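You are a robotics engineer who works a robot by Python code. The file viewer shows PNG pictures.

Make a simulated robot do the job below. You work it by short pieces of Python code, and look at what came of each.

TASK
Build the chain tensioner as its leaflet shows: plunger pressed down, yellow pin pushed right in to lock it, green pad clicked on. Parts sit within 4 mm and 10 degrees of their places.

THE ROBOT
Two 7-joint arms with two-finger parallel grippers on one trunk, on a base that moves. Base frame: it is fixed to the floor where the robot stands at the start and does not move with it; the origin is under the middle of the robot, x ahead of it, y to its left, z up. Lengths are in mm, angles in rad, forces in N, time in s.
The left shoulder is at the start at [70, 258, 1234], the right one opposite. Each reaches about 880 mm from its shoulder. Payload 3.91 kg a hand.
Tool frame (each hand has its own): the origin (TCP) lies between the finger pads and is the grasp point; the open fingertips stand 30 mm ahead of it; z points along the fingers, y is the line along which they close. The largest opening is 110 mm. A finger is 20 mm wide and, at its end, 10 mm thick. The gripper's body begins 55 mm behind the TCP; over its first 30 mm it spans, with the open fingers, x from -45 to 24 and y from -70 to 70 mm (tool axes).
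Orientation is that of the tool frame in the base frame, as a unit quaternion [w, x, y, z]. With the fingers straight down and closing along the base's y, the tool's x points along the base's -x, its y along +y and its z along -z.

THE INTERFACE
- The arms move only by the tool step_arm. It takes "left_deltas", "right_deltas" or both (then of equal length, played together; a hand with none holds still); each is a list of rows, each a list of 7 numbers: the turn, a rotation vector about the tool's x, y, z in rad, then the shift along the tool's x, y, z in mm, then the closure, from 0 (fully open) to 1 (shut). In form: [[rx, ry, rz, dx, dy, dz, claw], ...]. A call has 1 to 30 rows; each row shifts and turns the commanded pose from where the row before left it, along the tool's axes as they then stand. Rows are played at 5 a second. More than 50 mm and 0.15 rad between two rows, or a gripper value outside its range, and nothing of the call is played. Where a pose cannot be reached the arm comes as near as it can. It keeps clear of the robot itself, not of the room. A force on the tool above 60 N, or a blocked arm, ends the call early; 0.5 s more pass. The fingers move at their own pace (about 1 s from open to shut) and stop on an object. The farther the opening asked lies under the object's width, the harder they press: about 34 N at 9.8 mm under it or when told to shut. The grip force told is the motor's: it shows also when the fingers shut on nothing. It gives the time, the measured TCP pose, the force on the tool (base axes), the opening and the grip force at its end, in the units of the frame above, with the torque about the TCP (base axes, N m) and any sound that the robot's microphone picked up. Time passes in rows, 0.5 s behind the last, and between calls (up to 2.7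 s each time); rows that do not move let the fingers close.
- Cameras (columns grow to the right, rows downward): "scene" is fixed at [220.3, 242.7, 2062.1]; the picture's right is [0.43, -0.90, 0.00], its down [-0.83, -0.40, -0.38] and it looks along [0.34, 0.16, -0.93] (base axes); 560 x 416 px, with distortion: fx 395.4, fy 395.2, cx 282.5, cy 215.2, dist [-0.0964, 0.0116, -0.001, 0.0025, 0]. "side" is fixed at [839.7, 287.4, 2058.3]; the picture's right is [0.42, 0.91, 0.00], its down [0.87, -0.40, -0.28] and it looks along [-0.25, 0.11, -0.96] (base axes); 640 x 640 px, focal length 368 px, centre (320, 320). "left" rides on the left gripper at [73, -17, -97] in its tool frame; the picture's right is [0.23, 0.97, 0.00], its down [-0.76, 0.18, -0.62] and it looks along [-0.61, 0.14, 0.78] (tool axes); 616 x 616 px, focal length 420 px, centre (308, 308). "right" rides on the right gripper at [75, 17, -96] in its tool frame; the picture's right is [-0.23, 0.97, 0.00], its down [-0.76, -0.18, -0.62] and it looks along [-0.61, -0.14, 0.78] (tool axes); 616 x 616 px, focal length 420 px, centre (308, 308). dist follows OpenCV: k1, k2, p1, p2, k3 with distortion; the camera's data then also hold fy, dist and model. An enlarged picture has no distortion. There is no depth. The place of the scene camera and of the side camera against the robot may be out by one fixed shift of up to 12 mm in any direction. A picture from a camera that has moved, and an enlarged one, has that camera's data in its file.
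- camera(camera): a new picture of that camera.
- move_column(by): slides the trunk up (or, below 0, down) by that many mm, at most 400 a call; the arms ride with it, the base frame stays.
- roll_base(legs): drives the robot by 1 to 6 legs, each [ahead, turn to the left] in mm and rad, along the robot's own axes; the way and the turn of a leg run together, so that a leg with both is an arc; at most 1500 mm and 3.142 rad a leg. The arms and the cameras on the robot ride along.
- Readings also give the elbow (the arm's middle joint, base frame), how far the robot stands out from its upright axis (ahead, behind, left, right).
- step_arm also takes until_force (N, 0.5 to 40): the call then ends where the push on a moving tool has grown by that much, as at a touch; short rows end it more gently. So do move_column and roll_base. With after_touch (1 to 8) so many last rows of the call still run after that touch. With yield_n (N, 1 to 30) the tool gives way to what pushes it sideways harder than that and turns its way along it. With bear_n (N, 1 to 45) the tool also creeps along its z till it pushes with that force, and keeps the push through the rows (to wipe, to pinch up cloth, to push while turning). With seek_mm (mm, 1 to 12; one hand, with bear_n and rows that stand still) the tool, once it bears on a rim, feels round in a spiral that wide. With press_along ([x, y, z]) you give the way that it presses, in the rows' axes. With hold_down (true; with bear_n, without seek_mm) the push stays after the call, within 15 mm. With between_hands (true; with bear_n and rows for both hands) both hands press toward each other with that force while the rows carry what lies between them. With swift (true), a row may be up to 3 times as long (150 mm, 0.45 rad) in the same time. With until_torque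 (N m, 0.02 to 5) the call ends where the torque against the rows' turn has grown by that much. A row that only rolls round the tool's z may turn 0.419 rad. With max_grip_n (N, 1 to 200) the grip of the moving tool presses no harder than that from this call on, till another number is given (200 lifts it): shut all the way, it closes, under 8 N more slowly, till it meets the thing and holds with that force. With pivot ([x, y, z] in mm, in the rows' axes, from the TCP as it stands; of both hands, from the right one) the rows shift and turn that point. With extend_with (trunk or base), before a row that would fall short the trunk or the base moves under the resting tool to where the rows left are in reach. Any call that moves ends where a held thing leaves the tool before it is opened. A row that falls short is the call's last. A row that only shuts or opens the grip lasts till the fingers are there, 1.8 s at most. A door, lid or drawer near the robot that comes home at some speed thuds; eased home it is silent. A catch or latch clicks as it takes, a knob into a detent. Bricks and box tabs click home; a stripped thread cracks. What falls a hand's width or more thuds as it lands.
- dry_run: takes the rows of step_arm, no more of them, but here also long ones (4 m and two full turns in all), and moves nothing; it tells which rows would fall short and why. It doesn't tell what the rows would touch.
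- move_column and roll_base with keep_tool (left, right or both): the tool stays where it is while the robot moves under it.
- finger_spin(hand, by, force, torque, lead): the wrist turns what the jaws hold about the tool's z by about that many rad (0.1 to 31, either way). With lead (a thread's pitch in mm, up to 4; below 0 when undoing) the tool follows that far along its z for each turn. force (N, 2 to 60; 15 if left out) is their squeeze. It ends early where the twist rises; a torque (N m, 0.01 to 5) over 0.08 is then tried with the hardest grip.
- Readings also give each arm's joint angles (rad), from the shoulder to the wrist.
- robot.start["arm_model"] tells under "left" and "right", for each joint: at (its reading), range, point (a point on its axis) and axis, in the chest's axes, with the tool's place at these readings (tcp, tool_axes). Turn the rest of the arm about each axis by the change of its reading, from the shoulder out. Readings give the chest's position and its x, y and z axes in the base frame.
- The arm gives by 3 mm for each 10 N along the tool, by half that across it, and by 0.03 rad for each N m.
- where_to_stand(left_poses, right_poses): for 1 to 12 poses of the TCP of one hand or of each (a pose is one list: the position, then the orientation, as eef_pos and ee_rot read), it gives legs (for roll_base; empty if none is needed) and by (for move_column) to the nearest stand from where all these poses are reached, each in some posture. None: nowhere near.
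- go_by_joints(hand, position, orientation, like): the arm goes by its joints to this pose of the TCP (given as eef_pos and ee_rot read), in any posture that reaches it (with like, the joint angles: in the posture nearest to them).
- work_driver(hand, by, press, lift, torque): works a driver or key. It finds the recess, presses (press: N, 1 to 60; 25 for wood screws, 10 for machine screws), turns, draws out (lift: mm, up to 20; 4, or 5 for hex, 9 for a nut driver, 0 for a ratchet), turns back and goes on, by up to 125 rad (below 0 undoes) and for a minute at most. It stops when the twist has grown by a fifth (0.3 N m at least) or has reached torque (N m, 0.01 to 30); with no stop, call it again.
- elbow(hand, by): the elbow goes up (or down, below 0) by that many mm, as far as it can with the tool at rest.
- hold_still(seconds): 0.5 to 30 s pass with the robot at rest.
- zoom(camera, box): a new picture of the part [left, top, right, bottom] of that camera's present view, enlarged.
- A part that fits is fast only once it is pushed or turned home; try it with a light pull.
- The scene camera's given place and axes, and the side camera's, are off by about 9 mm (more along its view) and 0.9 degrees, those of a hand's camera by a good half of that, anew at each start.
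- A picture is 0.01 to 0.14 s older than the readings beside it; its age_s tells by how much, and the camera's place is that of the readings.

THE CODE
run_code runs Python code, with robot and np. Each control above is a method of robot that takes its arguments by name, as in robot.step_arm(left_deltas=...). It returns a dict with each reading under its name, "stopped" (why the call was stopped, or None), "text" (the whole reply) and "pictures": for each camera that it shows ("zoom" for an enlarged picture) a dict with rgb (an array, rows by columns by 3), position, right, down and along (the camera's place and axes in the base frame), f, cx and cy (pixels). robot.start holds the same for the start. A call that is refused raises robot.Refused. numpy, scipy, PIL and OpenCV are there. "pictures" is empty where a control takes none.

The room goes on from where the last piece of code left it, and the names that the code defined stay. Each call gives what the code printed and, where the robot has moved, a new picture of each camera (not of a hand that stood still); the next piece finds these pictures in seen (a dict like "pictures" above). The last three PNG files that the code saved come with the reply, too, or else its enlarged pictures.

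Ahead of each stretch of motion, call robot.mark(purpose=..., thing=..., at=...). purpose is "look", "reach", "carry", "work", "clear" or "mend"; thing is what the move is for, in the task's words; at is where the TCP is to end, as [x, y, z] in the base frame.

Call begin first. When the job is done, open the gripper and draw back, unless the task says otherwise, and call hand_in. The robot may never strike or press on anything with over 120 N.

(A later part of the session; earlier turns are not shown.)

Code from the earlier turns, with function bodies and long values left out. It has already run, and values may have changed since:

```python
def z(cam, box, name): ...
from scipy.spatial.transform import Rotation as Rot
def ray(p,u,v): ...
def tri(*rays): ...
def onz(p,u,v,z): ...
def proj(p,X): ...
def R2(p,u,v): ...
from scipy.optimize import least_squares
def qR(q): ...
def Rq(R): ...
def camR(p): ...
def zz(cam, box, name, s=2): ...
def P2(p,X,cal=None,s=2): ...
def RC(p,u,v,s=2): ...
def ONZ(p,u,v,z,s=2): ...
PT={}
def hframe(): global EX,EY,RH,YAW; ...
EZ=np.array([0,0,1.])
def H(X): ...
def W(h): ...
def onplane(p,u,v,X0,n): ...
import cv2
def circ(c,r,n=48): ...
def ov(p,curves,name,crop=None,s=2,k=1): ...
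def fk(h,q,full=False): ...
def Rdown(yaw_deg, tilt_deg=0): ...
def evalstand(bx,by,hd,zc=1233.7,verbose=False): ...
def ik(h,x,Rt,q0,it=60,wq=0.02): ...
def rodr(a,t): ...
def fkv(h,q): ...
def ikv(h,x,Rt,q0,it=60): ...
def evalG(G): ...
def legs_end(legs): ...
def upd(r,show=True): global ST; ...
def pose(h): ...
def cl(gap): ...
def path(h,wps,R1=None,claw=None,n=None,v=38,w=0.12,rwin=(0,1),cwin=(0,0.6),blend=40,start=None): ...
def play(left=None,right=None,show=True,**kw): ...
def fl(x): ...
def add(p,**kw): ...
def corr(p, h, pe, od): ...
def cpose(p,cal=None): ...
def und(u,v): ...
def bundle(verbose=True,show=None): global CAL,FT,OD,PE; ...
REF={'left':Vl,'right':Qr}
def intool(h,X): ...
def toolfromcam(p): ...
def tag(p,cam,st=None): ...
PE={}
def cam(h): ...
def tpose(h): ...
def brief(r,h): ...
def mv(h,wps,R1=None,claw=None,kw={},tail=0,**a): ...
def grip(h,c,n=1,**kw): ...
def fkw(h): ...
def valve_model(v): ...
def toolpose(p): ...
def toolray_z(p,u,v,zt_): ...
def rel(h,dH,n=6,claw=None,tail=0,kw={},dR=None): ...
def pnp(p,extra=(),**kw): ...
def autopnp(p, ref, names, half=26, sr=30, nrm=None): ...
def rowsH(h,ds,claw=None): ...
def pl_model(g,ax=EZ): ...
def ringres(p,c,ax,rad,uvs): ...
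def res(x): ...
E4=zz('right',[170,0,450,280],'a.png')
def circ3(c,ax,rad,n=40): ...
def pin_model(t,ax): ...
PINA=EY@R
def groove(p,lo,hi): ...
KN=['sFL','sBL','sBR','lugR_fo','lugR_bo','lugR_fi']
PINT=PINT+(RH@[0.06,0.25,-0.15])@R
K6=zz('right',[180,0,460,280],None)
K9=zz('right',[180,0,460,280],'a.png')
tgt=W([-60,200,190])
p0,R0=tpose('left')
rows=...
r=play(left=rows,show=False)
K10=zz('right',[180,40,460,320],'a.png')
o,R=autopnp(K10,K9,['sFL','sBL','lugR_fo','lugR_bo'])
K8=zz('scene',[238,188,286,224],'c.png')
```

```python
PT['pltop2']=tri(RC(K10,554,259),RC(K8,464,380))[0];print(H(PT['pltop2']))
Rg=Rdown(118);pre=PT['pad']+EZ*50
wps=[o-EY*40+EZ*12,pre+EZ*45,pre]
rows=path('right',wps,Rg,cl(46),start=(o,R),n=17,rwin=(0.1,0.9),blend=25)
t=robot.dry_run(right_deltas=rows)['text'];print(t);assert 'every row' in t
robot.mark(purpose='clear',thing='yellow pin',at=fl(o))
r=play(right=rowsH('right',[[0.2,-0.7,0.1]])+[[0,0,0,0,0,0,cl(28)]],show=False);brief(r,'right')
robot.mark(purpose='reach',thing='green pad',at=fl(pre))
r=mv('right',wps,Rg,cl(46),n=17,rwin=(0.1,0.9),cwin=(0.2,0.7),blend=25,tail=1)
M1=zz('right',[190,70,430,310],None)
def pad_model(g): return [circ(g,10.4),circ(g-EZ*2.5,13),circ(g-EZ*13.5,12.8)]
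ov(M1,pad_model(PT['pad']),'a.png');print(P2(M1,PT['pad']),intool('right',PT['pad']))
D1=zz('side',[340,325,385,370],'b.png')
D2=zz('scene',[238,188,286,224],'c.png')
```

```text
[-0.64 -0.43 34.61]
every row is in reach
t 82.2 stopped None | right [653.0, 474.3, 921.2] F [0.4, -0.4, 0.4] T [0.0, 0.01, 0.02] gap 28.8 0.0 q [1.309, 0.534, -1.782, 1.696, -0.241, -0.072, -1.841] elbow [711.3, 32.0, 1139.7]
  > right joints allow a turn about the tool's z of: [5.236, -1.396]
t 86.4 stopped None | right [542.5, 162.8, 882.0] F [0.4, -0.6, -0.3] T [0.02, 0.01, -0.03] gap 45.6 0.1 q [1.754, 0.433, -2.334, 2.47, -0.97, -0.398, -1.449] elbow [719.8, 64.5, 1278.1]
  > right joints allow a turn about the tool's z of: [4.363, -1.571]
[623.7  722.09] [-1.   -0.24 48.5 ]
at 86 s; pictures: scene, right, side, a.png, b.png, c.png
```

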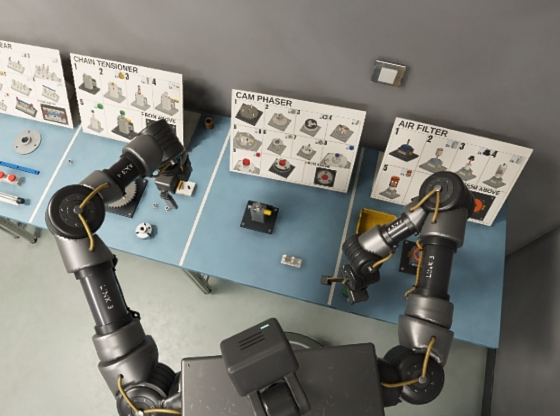

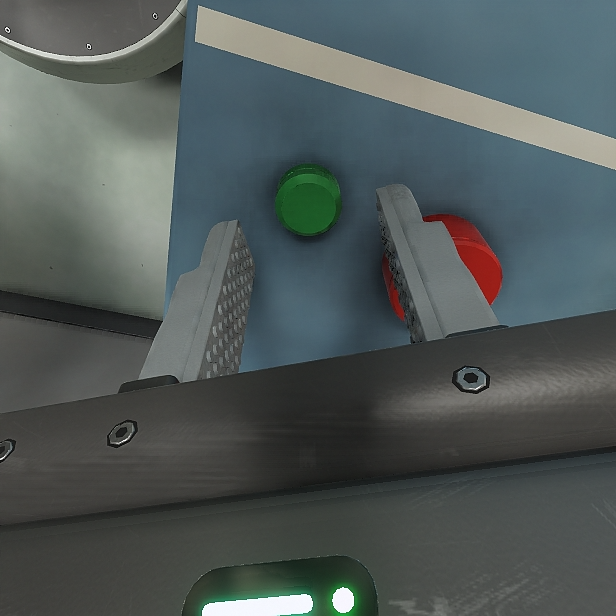

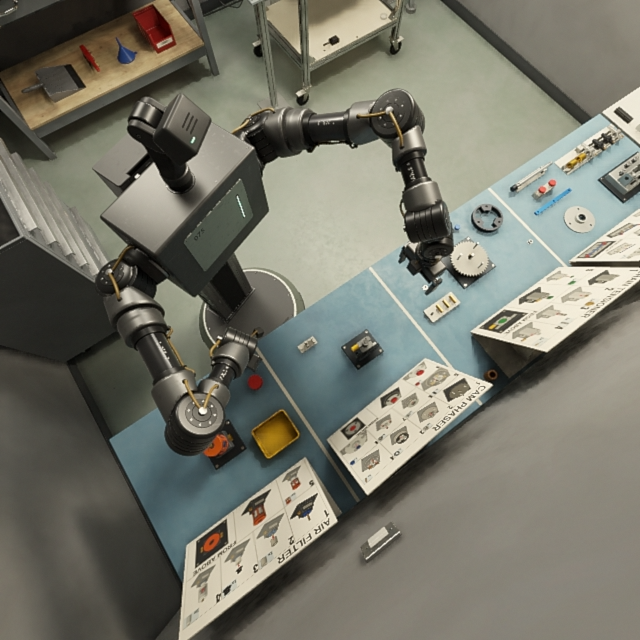

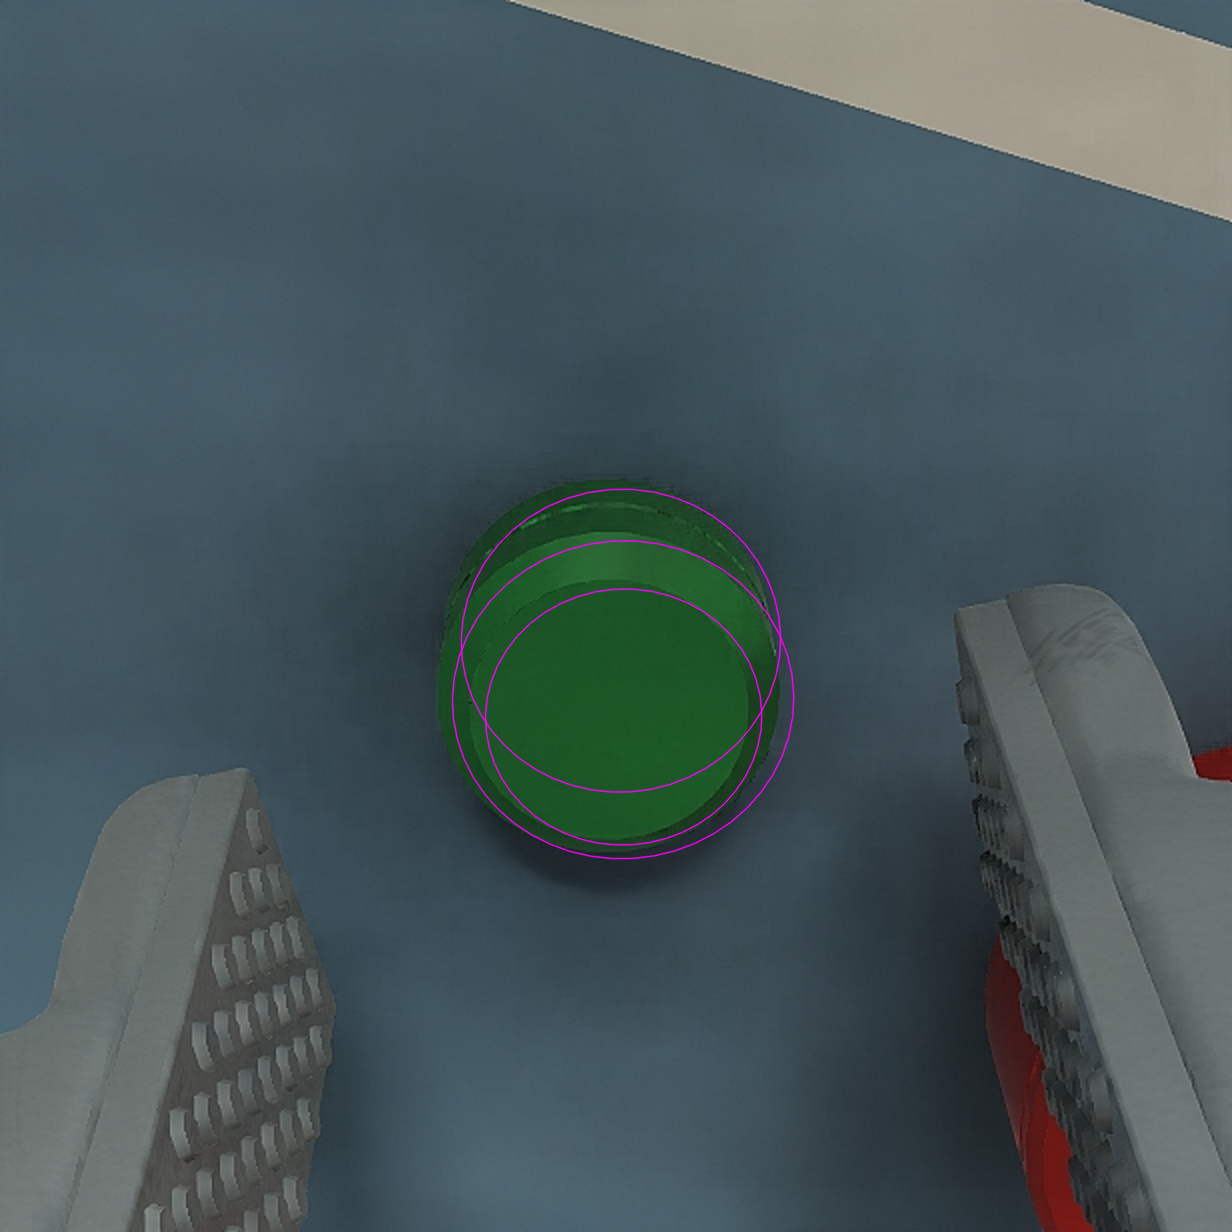

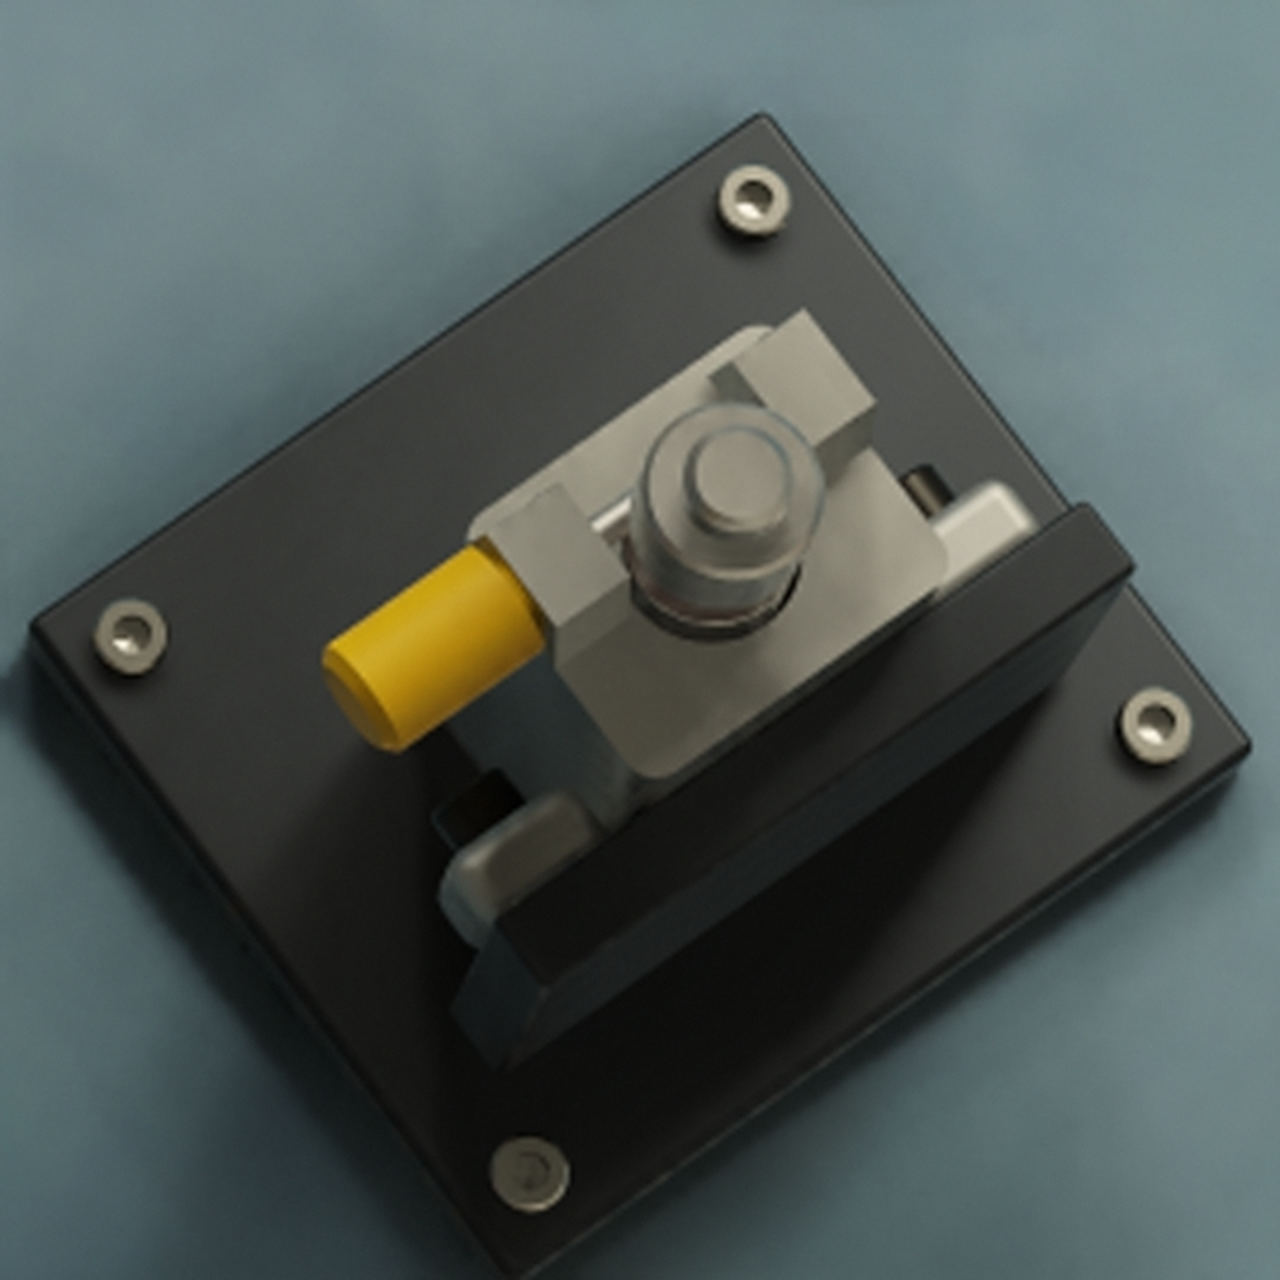

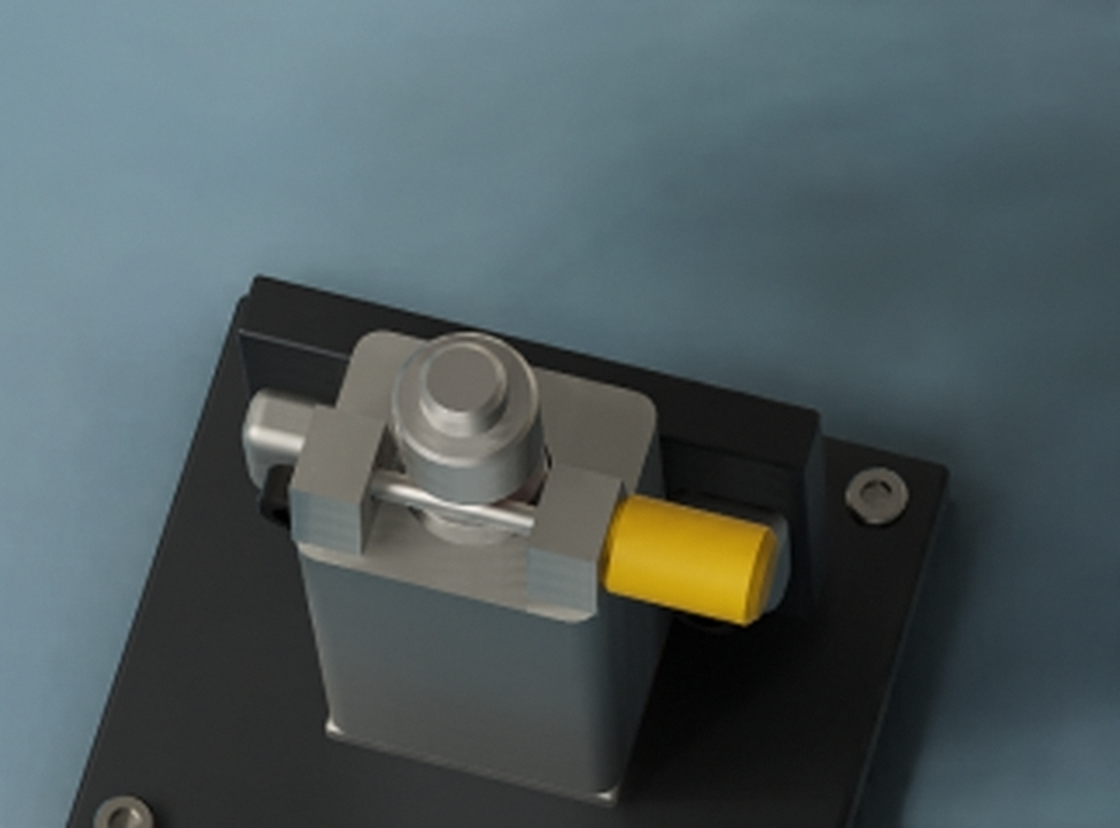

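```python
add(K10,pltop2=(554,259));add(D2,pltop2=(464,378));add(D1,pltop2=(741,474))
t=tri(RC(D2,464,378),RC(D1,741,474));print(H(t[0]),t[1])
M0=cam('right')
o,R=pnp(M1,pad=(609,715),extra=[(M0,PT['tape1a'],(396,10.5)),(M0,PT['tape1b'],(391,83))]);print(intool('right',PT['pad']))
tgt=PT['pad']+EZ*19.5
robot.mark(purpose='reach',thing='green pad',at=fl(tgt))
r=mv('right',[tgt],Rg,cl(42),n=8,tail=1,kw=dict(until_force=5))
M2=zz('right',[190,70,430,310],None)
def padfit(p):
    a=cv2.resize(p['rgb'],None,fx=2,fy=2,interpolation=cv2.INTER_CUBIC).astype(float)
    m=((a[...,1]>a[...,2]*1.25)&(a[...,1]>a[...,0]*1.5)).astype(np.uint8)
    c=max(cv2.findContours(m,cv2.RETR_EXTERNAL,cv2.CHAIN_APPROX_NONE)[0],key=len);x,y,w,h=cv2.boundingRect(c);return np.array([x,y,x+w,y+h])
def bb(p,g):
    q=P2(p,np.vstack(pad_model(g)));return np.r_[q.min(0),q.max(0)]
b0=padfit(M1)-bb(M1,PT['pad']);b=padfit(M2)-b0;print(b0,b,bb(M2,PT['pad']))
s=least_squares(lambda x:np.r_[bb(M2,PT['pad']+x)-b,x/1.0],np.zeros(3));PE[('right',tuple(M2['T']['right'][0]))]=np.r_[0,0,0,-s.x];REF['right']=M2
e=intool('right',PT['pad']);print(e);ov(M2,pad_model(PT['pad']),'a.png')
if abs(e[0])<2.5 and abs(e[1])<2.5 and 17<e[2]<21.5:
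    r=play(right=[[0,0,0,0,float(e[1])*0.5,0,cl(36)],[0,0,0,0,float(e[1])*0.3,0,cl(32)],[0,0,0,0,0,0,1.0]],show=False,max_grip_n=34);brief(r,'right')
    M3=zz('right',[220,130,400,310],'b.png')
```

```text
[-0.62 -0.36 35.55] [0.09, 0.09]
pnp res [ 0.02 -0.08  0.96 -0.31 -0.86  0.56] corr [-0.21 -0.53 -0.26  1.29 -0.14 -0.27] TCP H [-175.24 -335.86  -17.32]
[-0.92 -1.16 48.51]
t 88.4 stopped None | right [542.4, 162.3, 854.3] F [0.1, 0.1, 0.4] T [-0.01, -0.01, 0.0] gap 42.8 0.0 q [1.604, 0.483, -2.232, 2.41, -1.087, -0.442, -1.482] elbow [721.6, 52.0, 1229.3]
  > right joints allow a turn about the tool's z of: [4.363, -1.396]
[-0.12 -1.33  0.04 -0.32] [ 411.12  607.33  809.96 1029.32] [ 410.12  610.65  808.23 1031.39]
[ 0.84 -0.93 20.48]
t 89.5 stopped None | right [541.3, 160.2, 854.2] F [0.7, 0.8, 0.1] T [-0.03, -0.02, 0.02] gap 24.7 33.5 q [1.602, 0.482, -2.234, 2.414, -1.089, -0.445, -1.473] elbow [721.4, 52.0, 1222.8]
  > right joints allow a turn about the tool's z of: [4.363, -1.396]
at 89 s; pictures: scene, right, side, a.png, b.png
```

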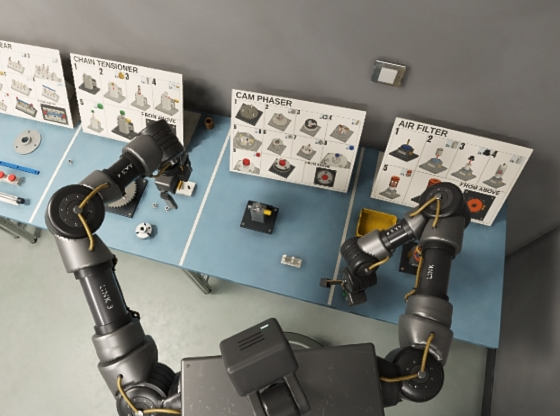

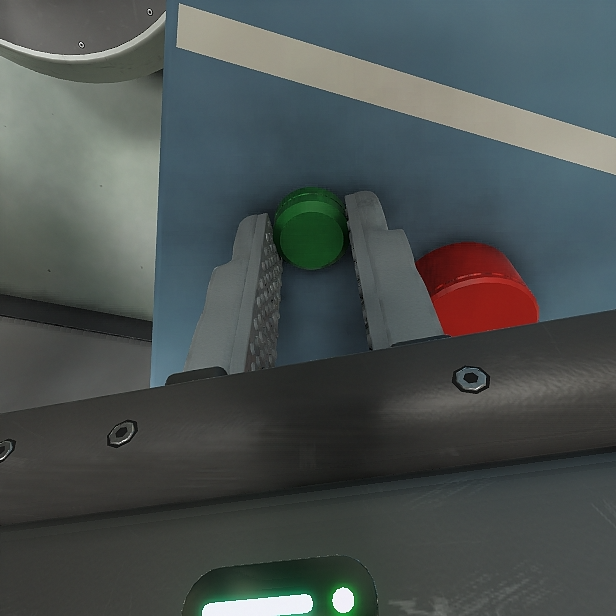

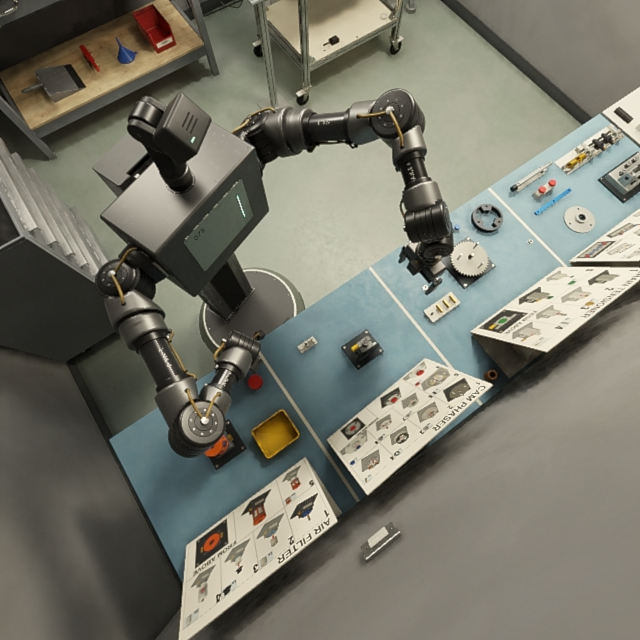

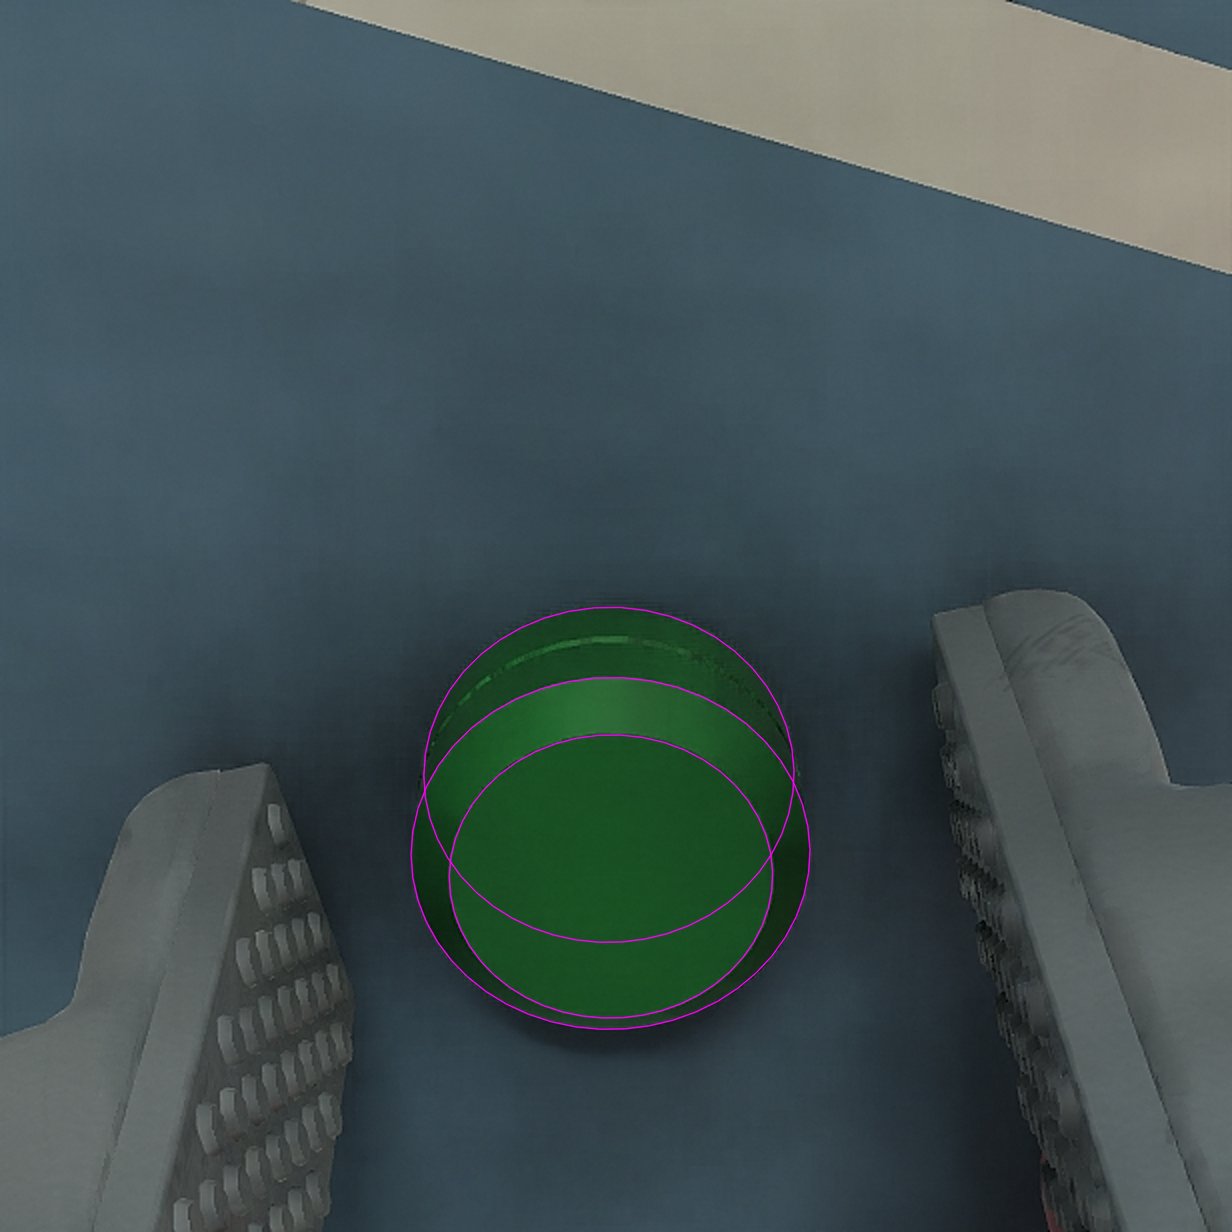

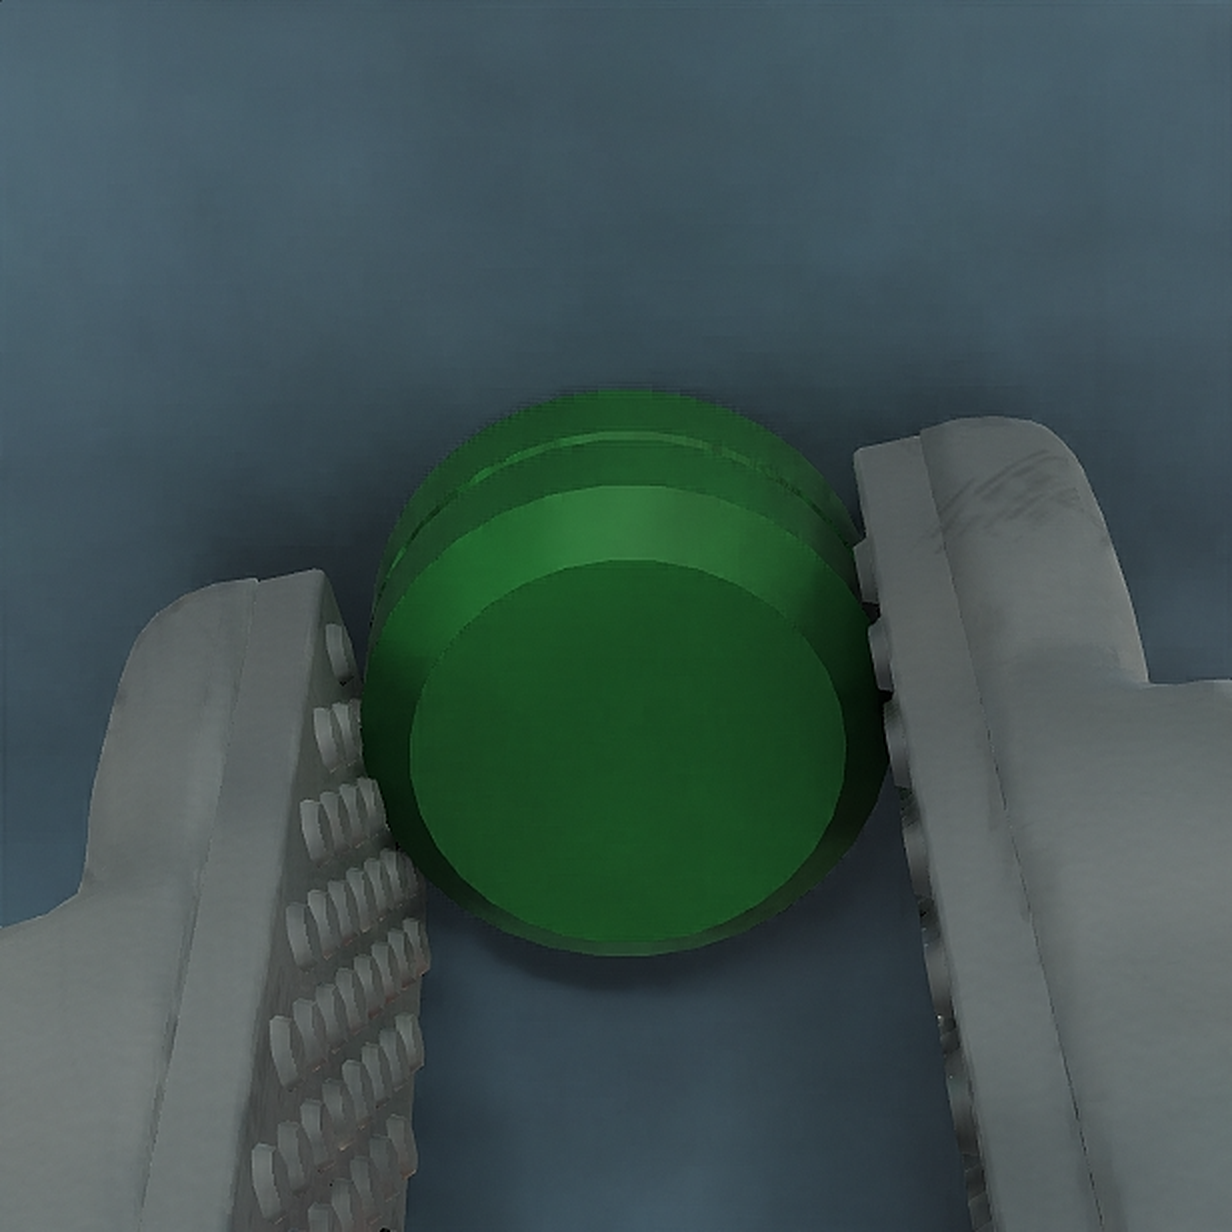

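```python
o3,R3=toolpose(M3)
def bbt(x):
    q=P2(M3,circ(o3+R3@x,10.45,200));return np.r_[q.min(0),q.max(0)]
s=least_squares(lambda x:np.r_[(bbt(x)-[410,559,846,942])/1.5,(x[2]-20.3)/0.6],[1,0,20.3]);PADT=s.x;PADB=PADT+[0,0,14];print(PADT,s.fun)
o,R=tpose('right');Rq_=Rdown(88)
tgt=PT['pltop2']+EZ*9-Rq_@PADB
wps=[o+EZ*65,tgt+EZ*22-EY*35-EX*18,tgt]
robot.mark(purpose='carry',thing='green pad',at=fl(tgt))
r=mv('right',wps,Rq_,None,n=21,rwin=(0.1,0.9),blend=35,tail=1)
N1=zz('right',[170,0,450,280],'a.png');o,R=autopnp(N1,E4,['sFL','sBR','lugL_fo','lugL_bo']);print(H(o+R@PADB),Rot.from_matrix(Rq_.T@R).as_rotvec()*1000)
N2=zz('scene',[238,188,286,224],None);ov(N2,pad_model(o+R@PADT),'b.png',[280,200,800,650],k=2)
N3=zz('left',[265,310,370,415],'c.png')
```

```text
[ 1.28  0.08 20.02] [ 0.1   0.22 -0.1  -0.28 -0.46]
t 93.9 stopped None | right [650.4, 525.5, 977.6] F [-0.1, -0.1, -0.1] T [0.04, 0.03, -0.02] gap 24.8 33.8 q [1.805, -0.251, -2.147, 0.981, -1.138, 0.532, -1.48] elbow [589.0, 289.7, 1301.5]
  > right joints allow a turn about the tool's z of: [4.712, -1.92]
matched ['lugL_fo', 'lugL_bo']
pnp res [ 1.21  0.19 -1.23 -0.26] corr [-0.08  0.13  0.69 -0.42  0.16 -1.02] TCP H [-0.77 -0.21 76.72]
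[-0.59  1.24 42.71] [-1.39  5.1  -2.81]
at 94 s; pictures: scene, right, side, a.png, b.png, c.png
```

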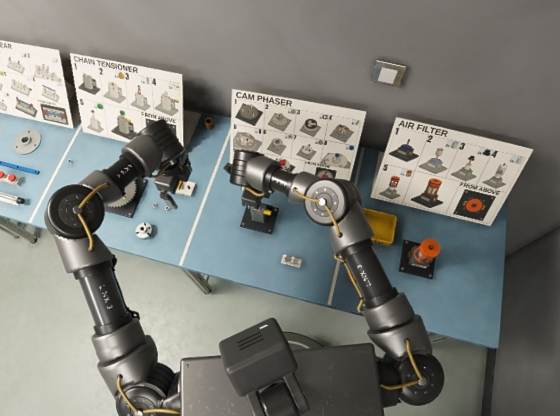

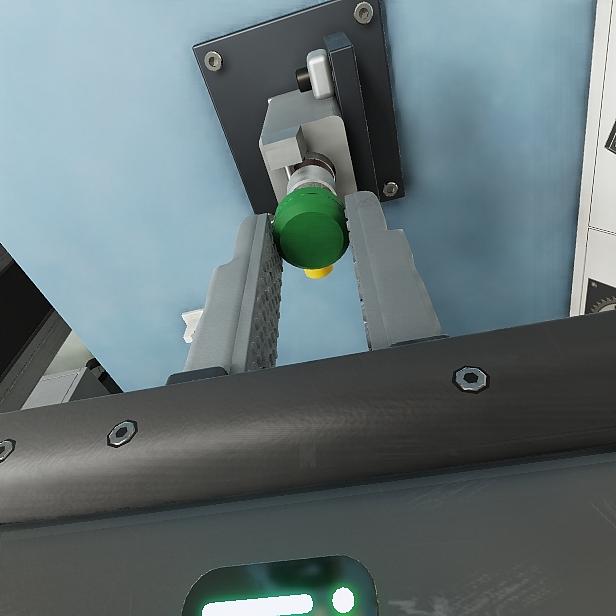

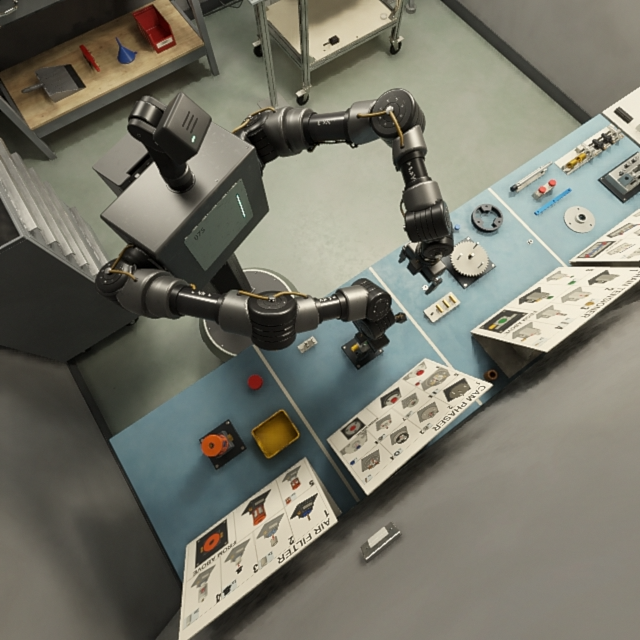

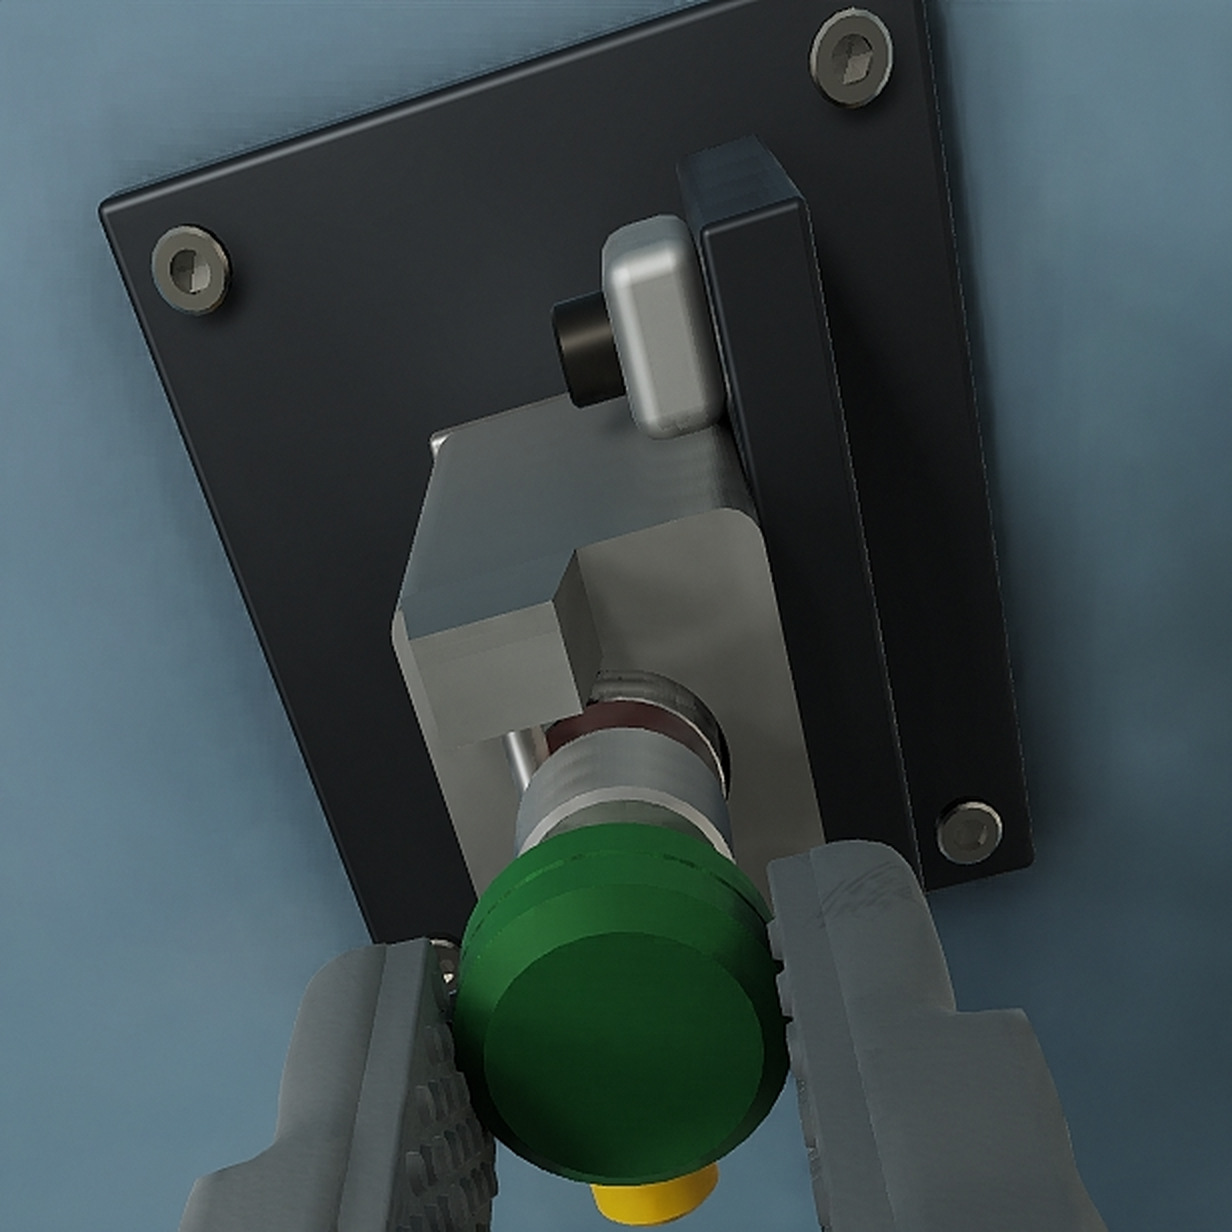

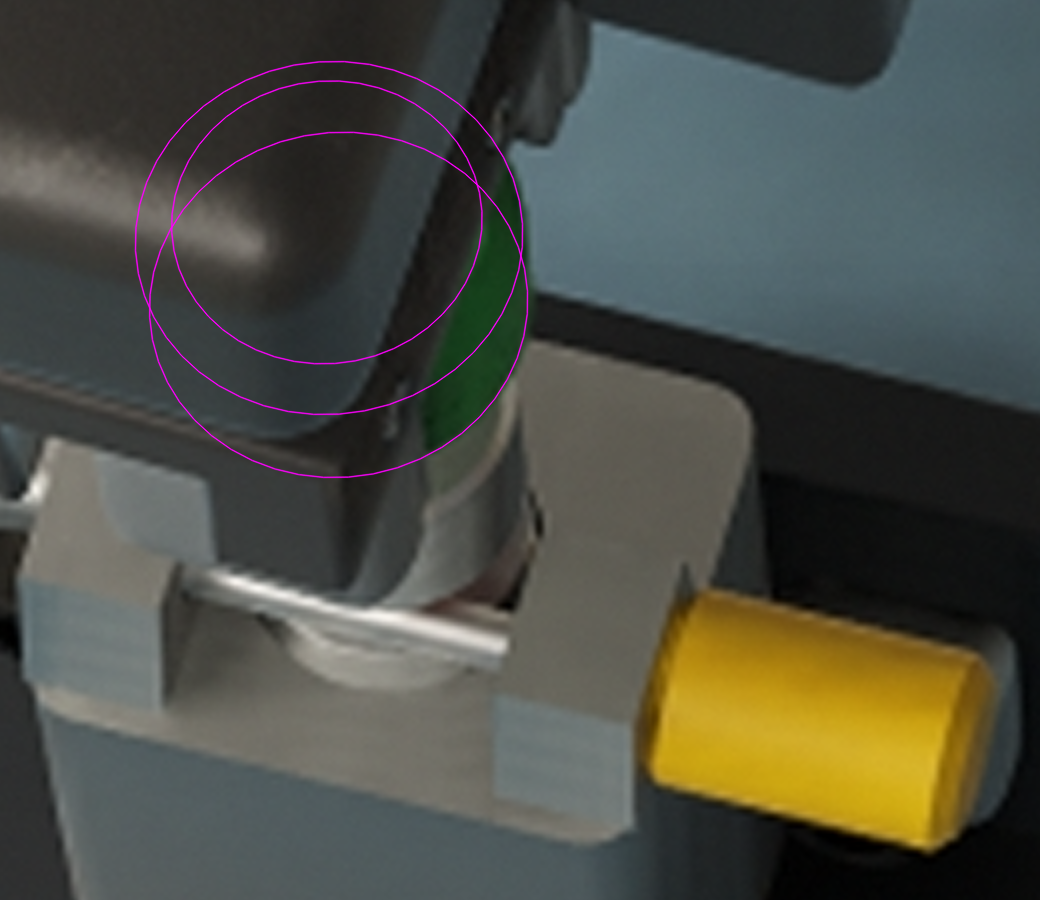

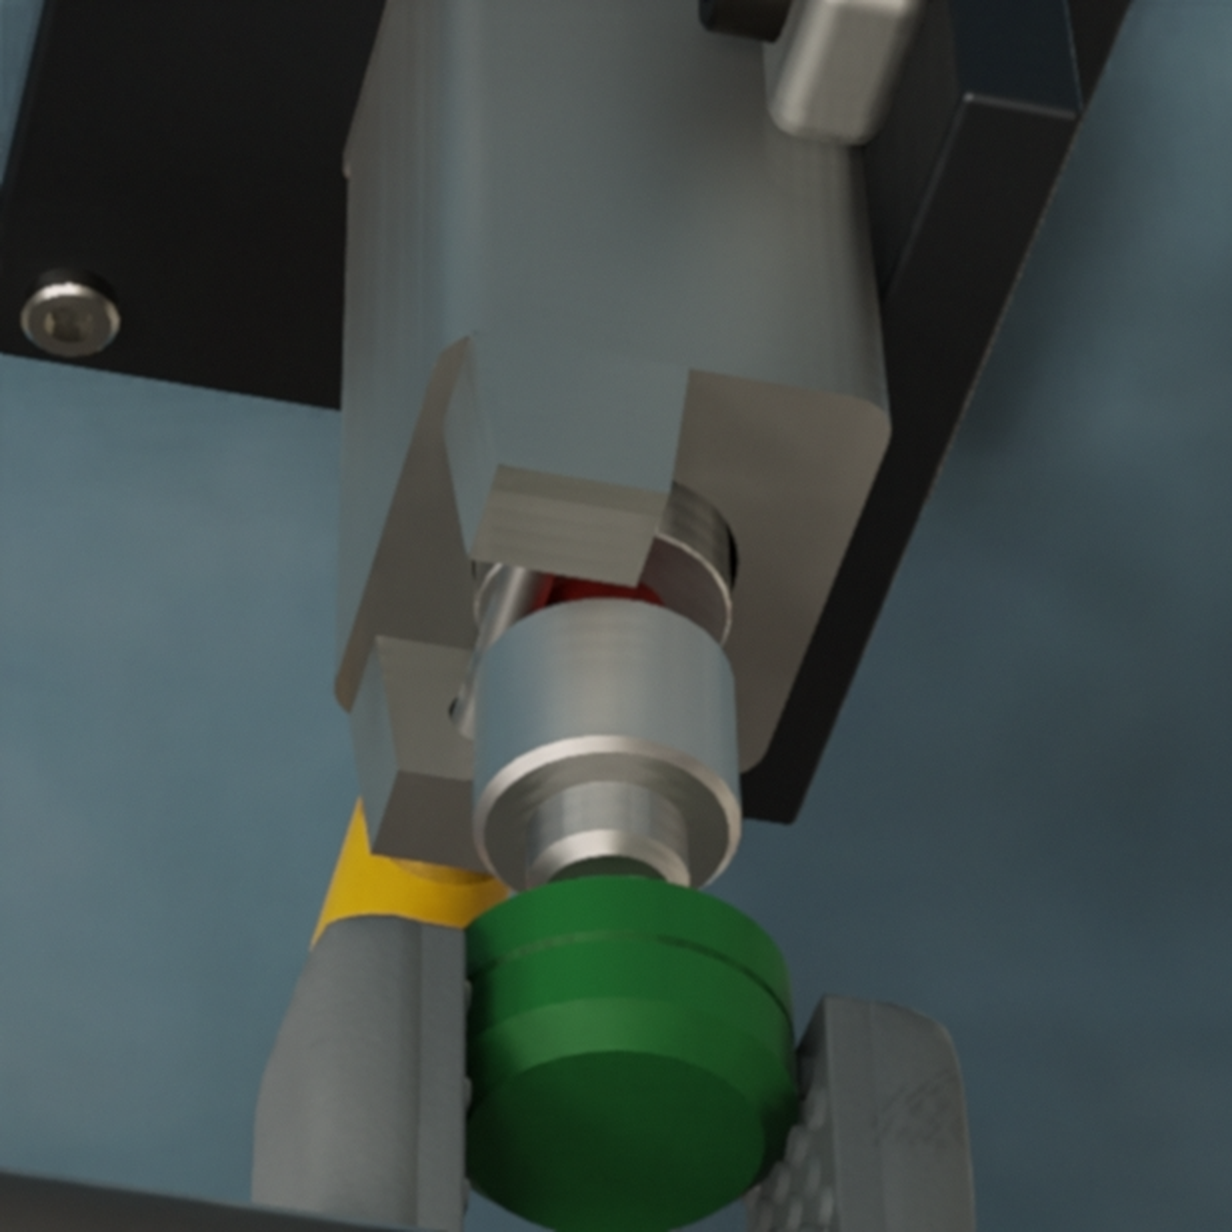

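```python
o,R=pnp(N1,sFL=(191,270),sBL=(852,58),sBR=(970,832),lugL_fo=(409,641),lugL_bo=(553,599),lugL_bi=(584,713))
pb=H(o+R@PADB);st=H(PT['pltop2']);print(pb,st)
robot.mark(purpose='carry',thing='green pad',at=fl(PT['pltop2']-R@PADB))
d=st+[0,0,2.2]-pb; d[1]*=0.7
r=rel('right',d,n=5,kw=dict(until_force=4))
NN=['sFL','sBL','sBR','lugL_fo','lugL_bo']
N4=zz('right',[170,0,450,280],'a.png');o,R=autopnp(N4,N1,NN);print(H(o+R@PADB)-st)
N2=zz('scene',[238,188,286,224],None);ov(N2,pad_model(o+R@PADT),'b.png',[280,200,800,650],k=2);
```

```text
pnp res [-0.27 -0.06  0.47 -0.16 -0.08  0.52  0.48  0.52 -0.9   0.9   0.26 -1.58] corr [-0.33 -0.71 -0.91 -0.72  0.03  0.69] TCP H [-1.08 -0.28 78.43]
[-0.88  1.15 44.42] [-0.64 -0.43 34.61]
t 95.3 stopped None | right [651.8, 524.6, 970.7] F [0.2, 0.2, -0.3] T [0.0, 0.01, -0.01] gap 24.8 34.3 q [1.792, -0.248, -2.152, 0.981, -1.129, 0.522, -1.482] elbow [593.7, 287.9, 1296.7]
  > right joints allow a turn about the tool's z of: [4.712, -1.92]
matched ['sFL', 'sBR', 'lugL_fo', 'lugL_bo']
pnp res [ 0.42 -0.09  0.26  0.18 -1.22  0.42  0.78 -0.42] corr [-0.82 -3.69 -0.23  0.51  0.36  1.11] TCP H [ 0.32 -1.97 71.34]
[ 1.21 -0.08  2.71]
at 95 s; pictures: scene, right, side, a.png, b.png
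```

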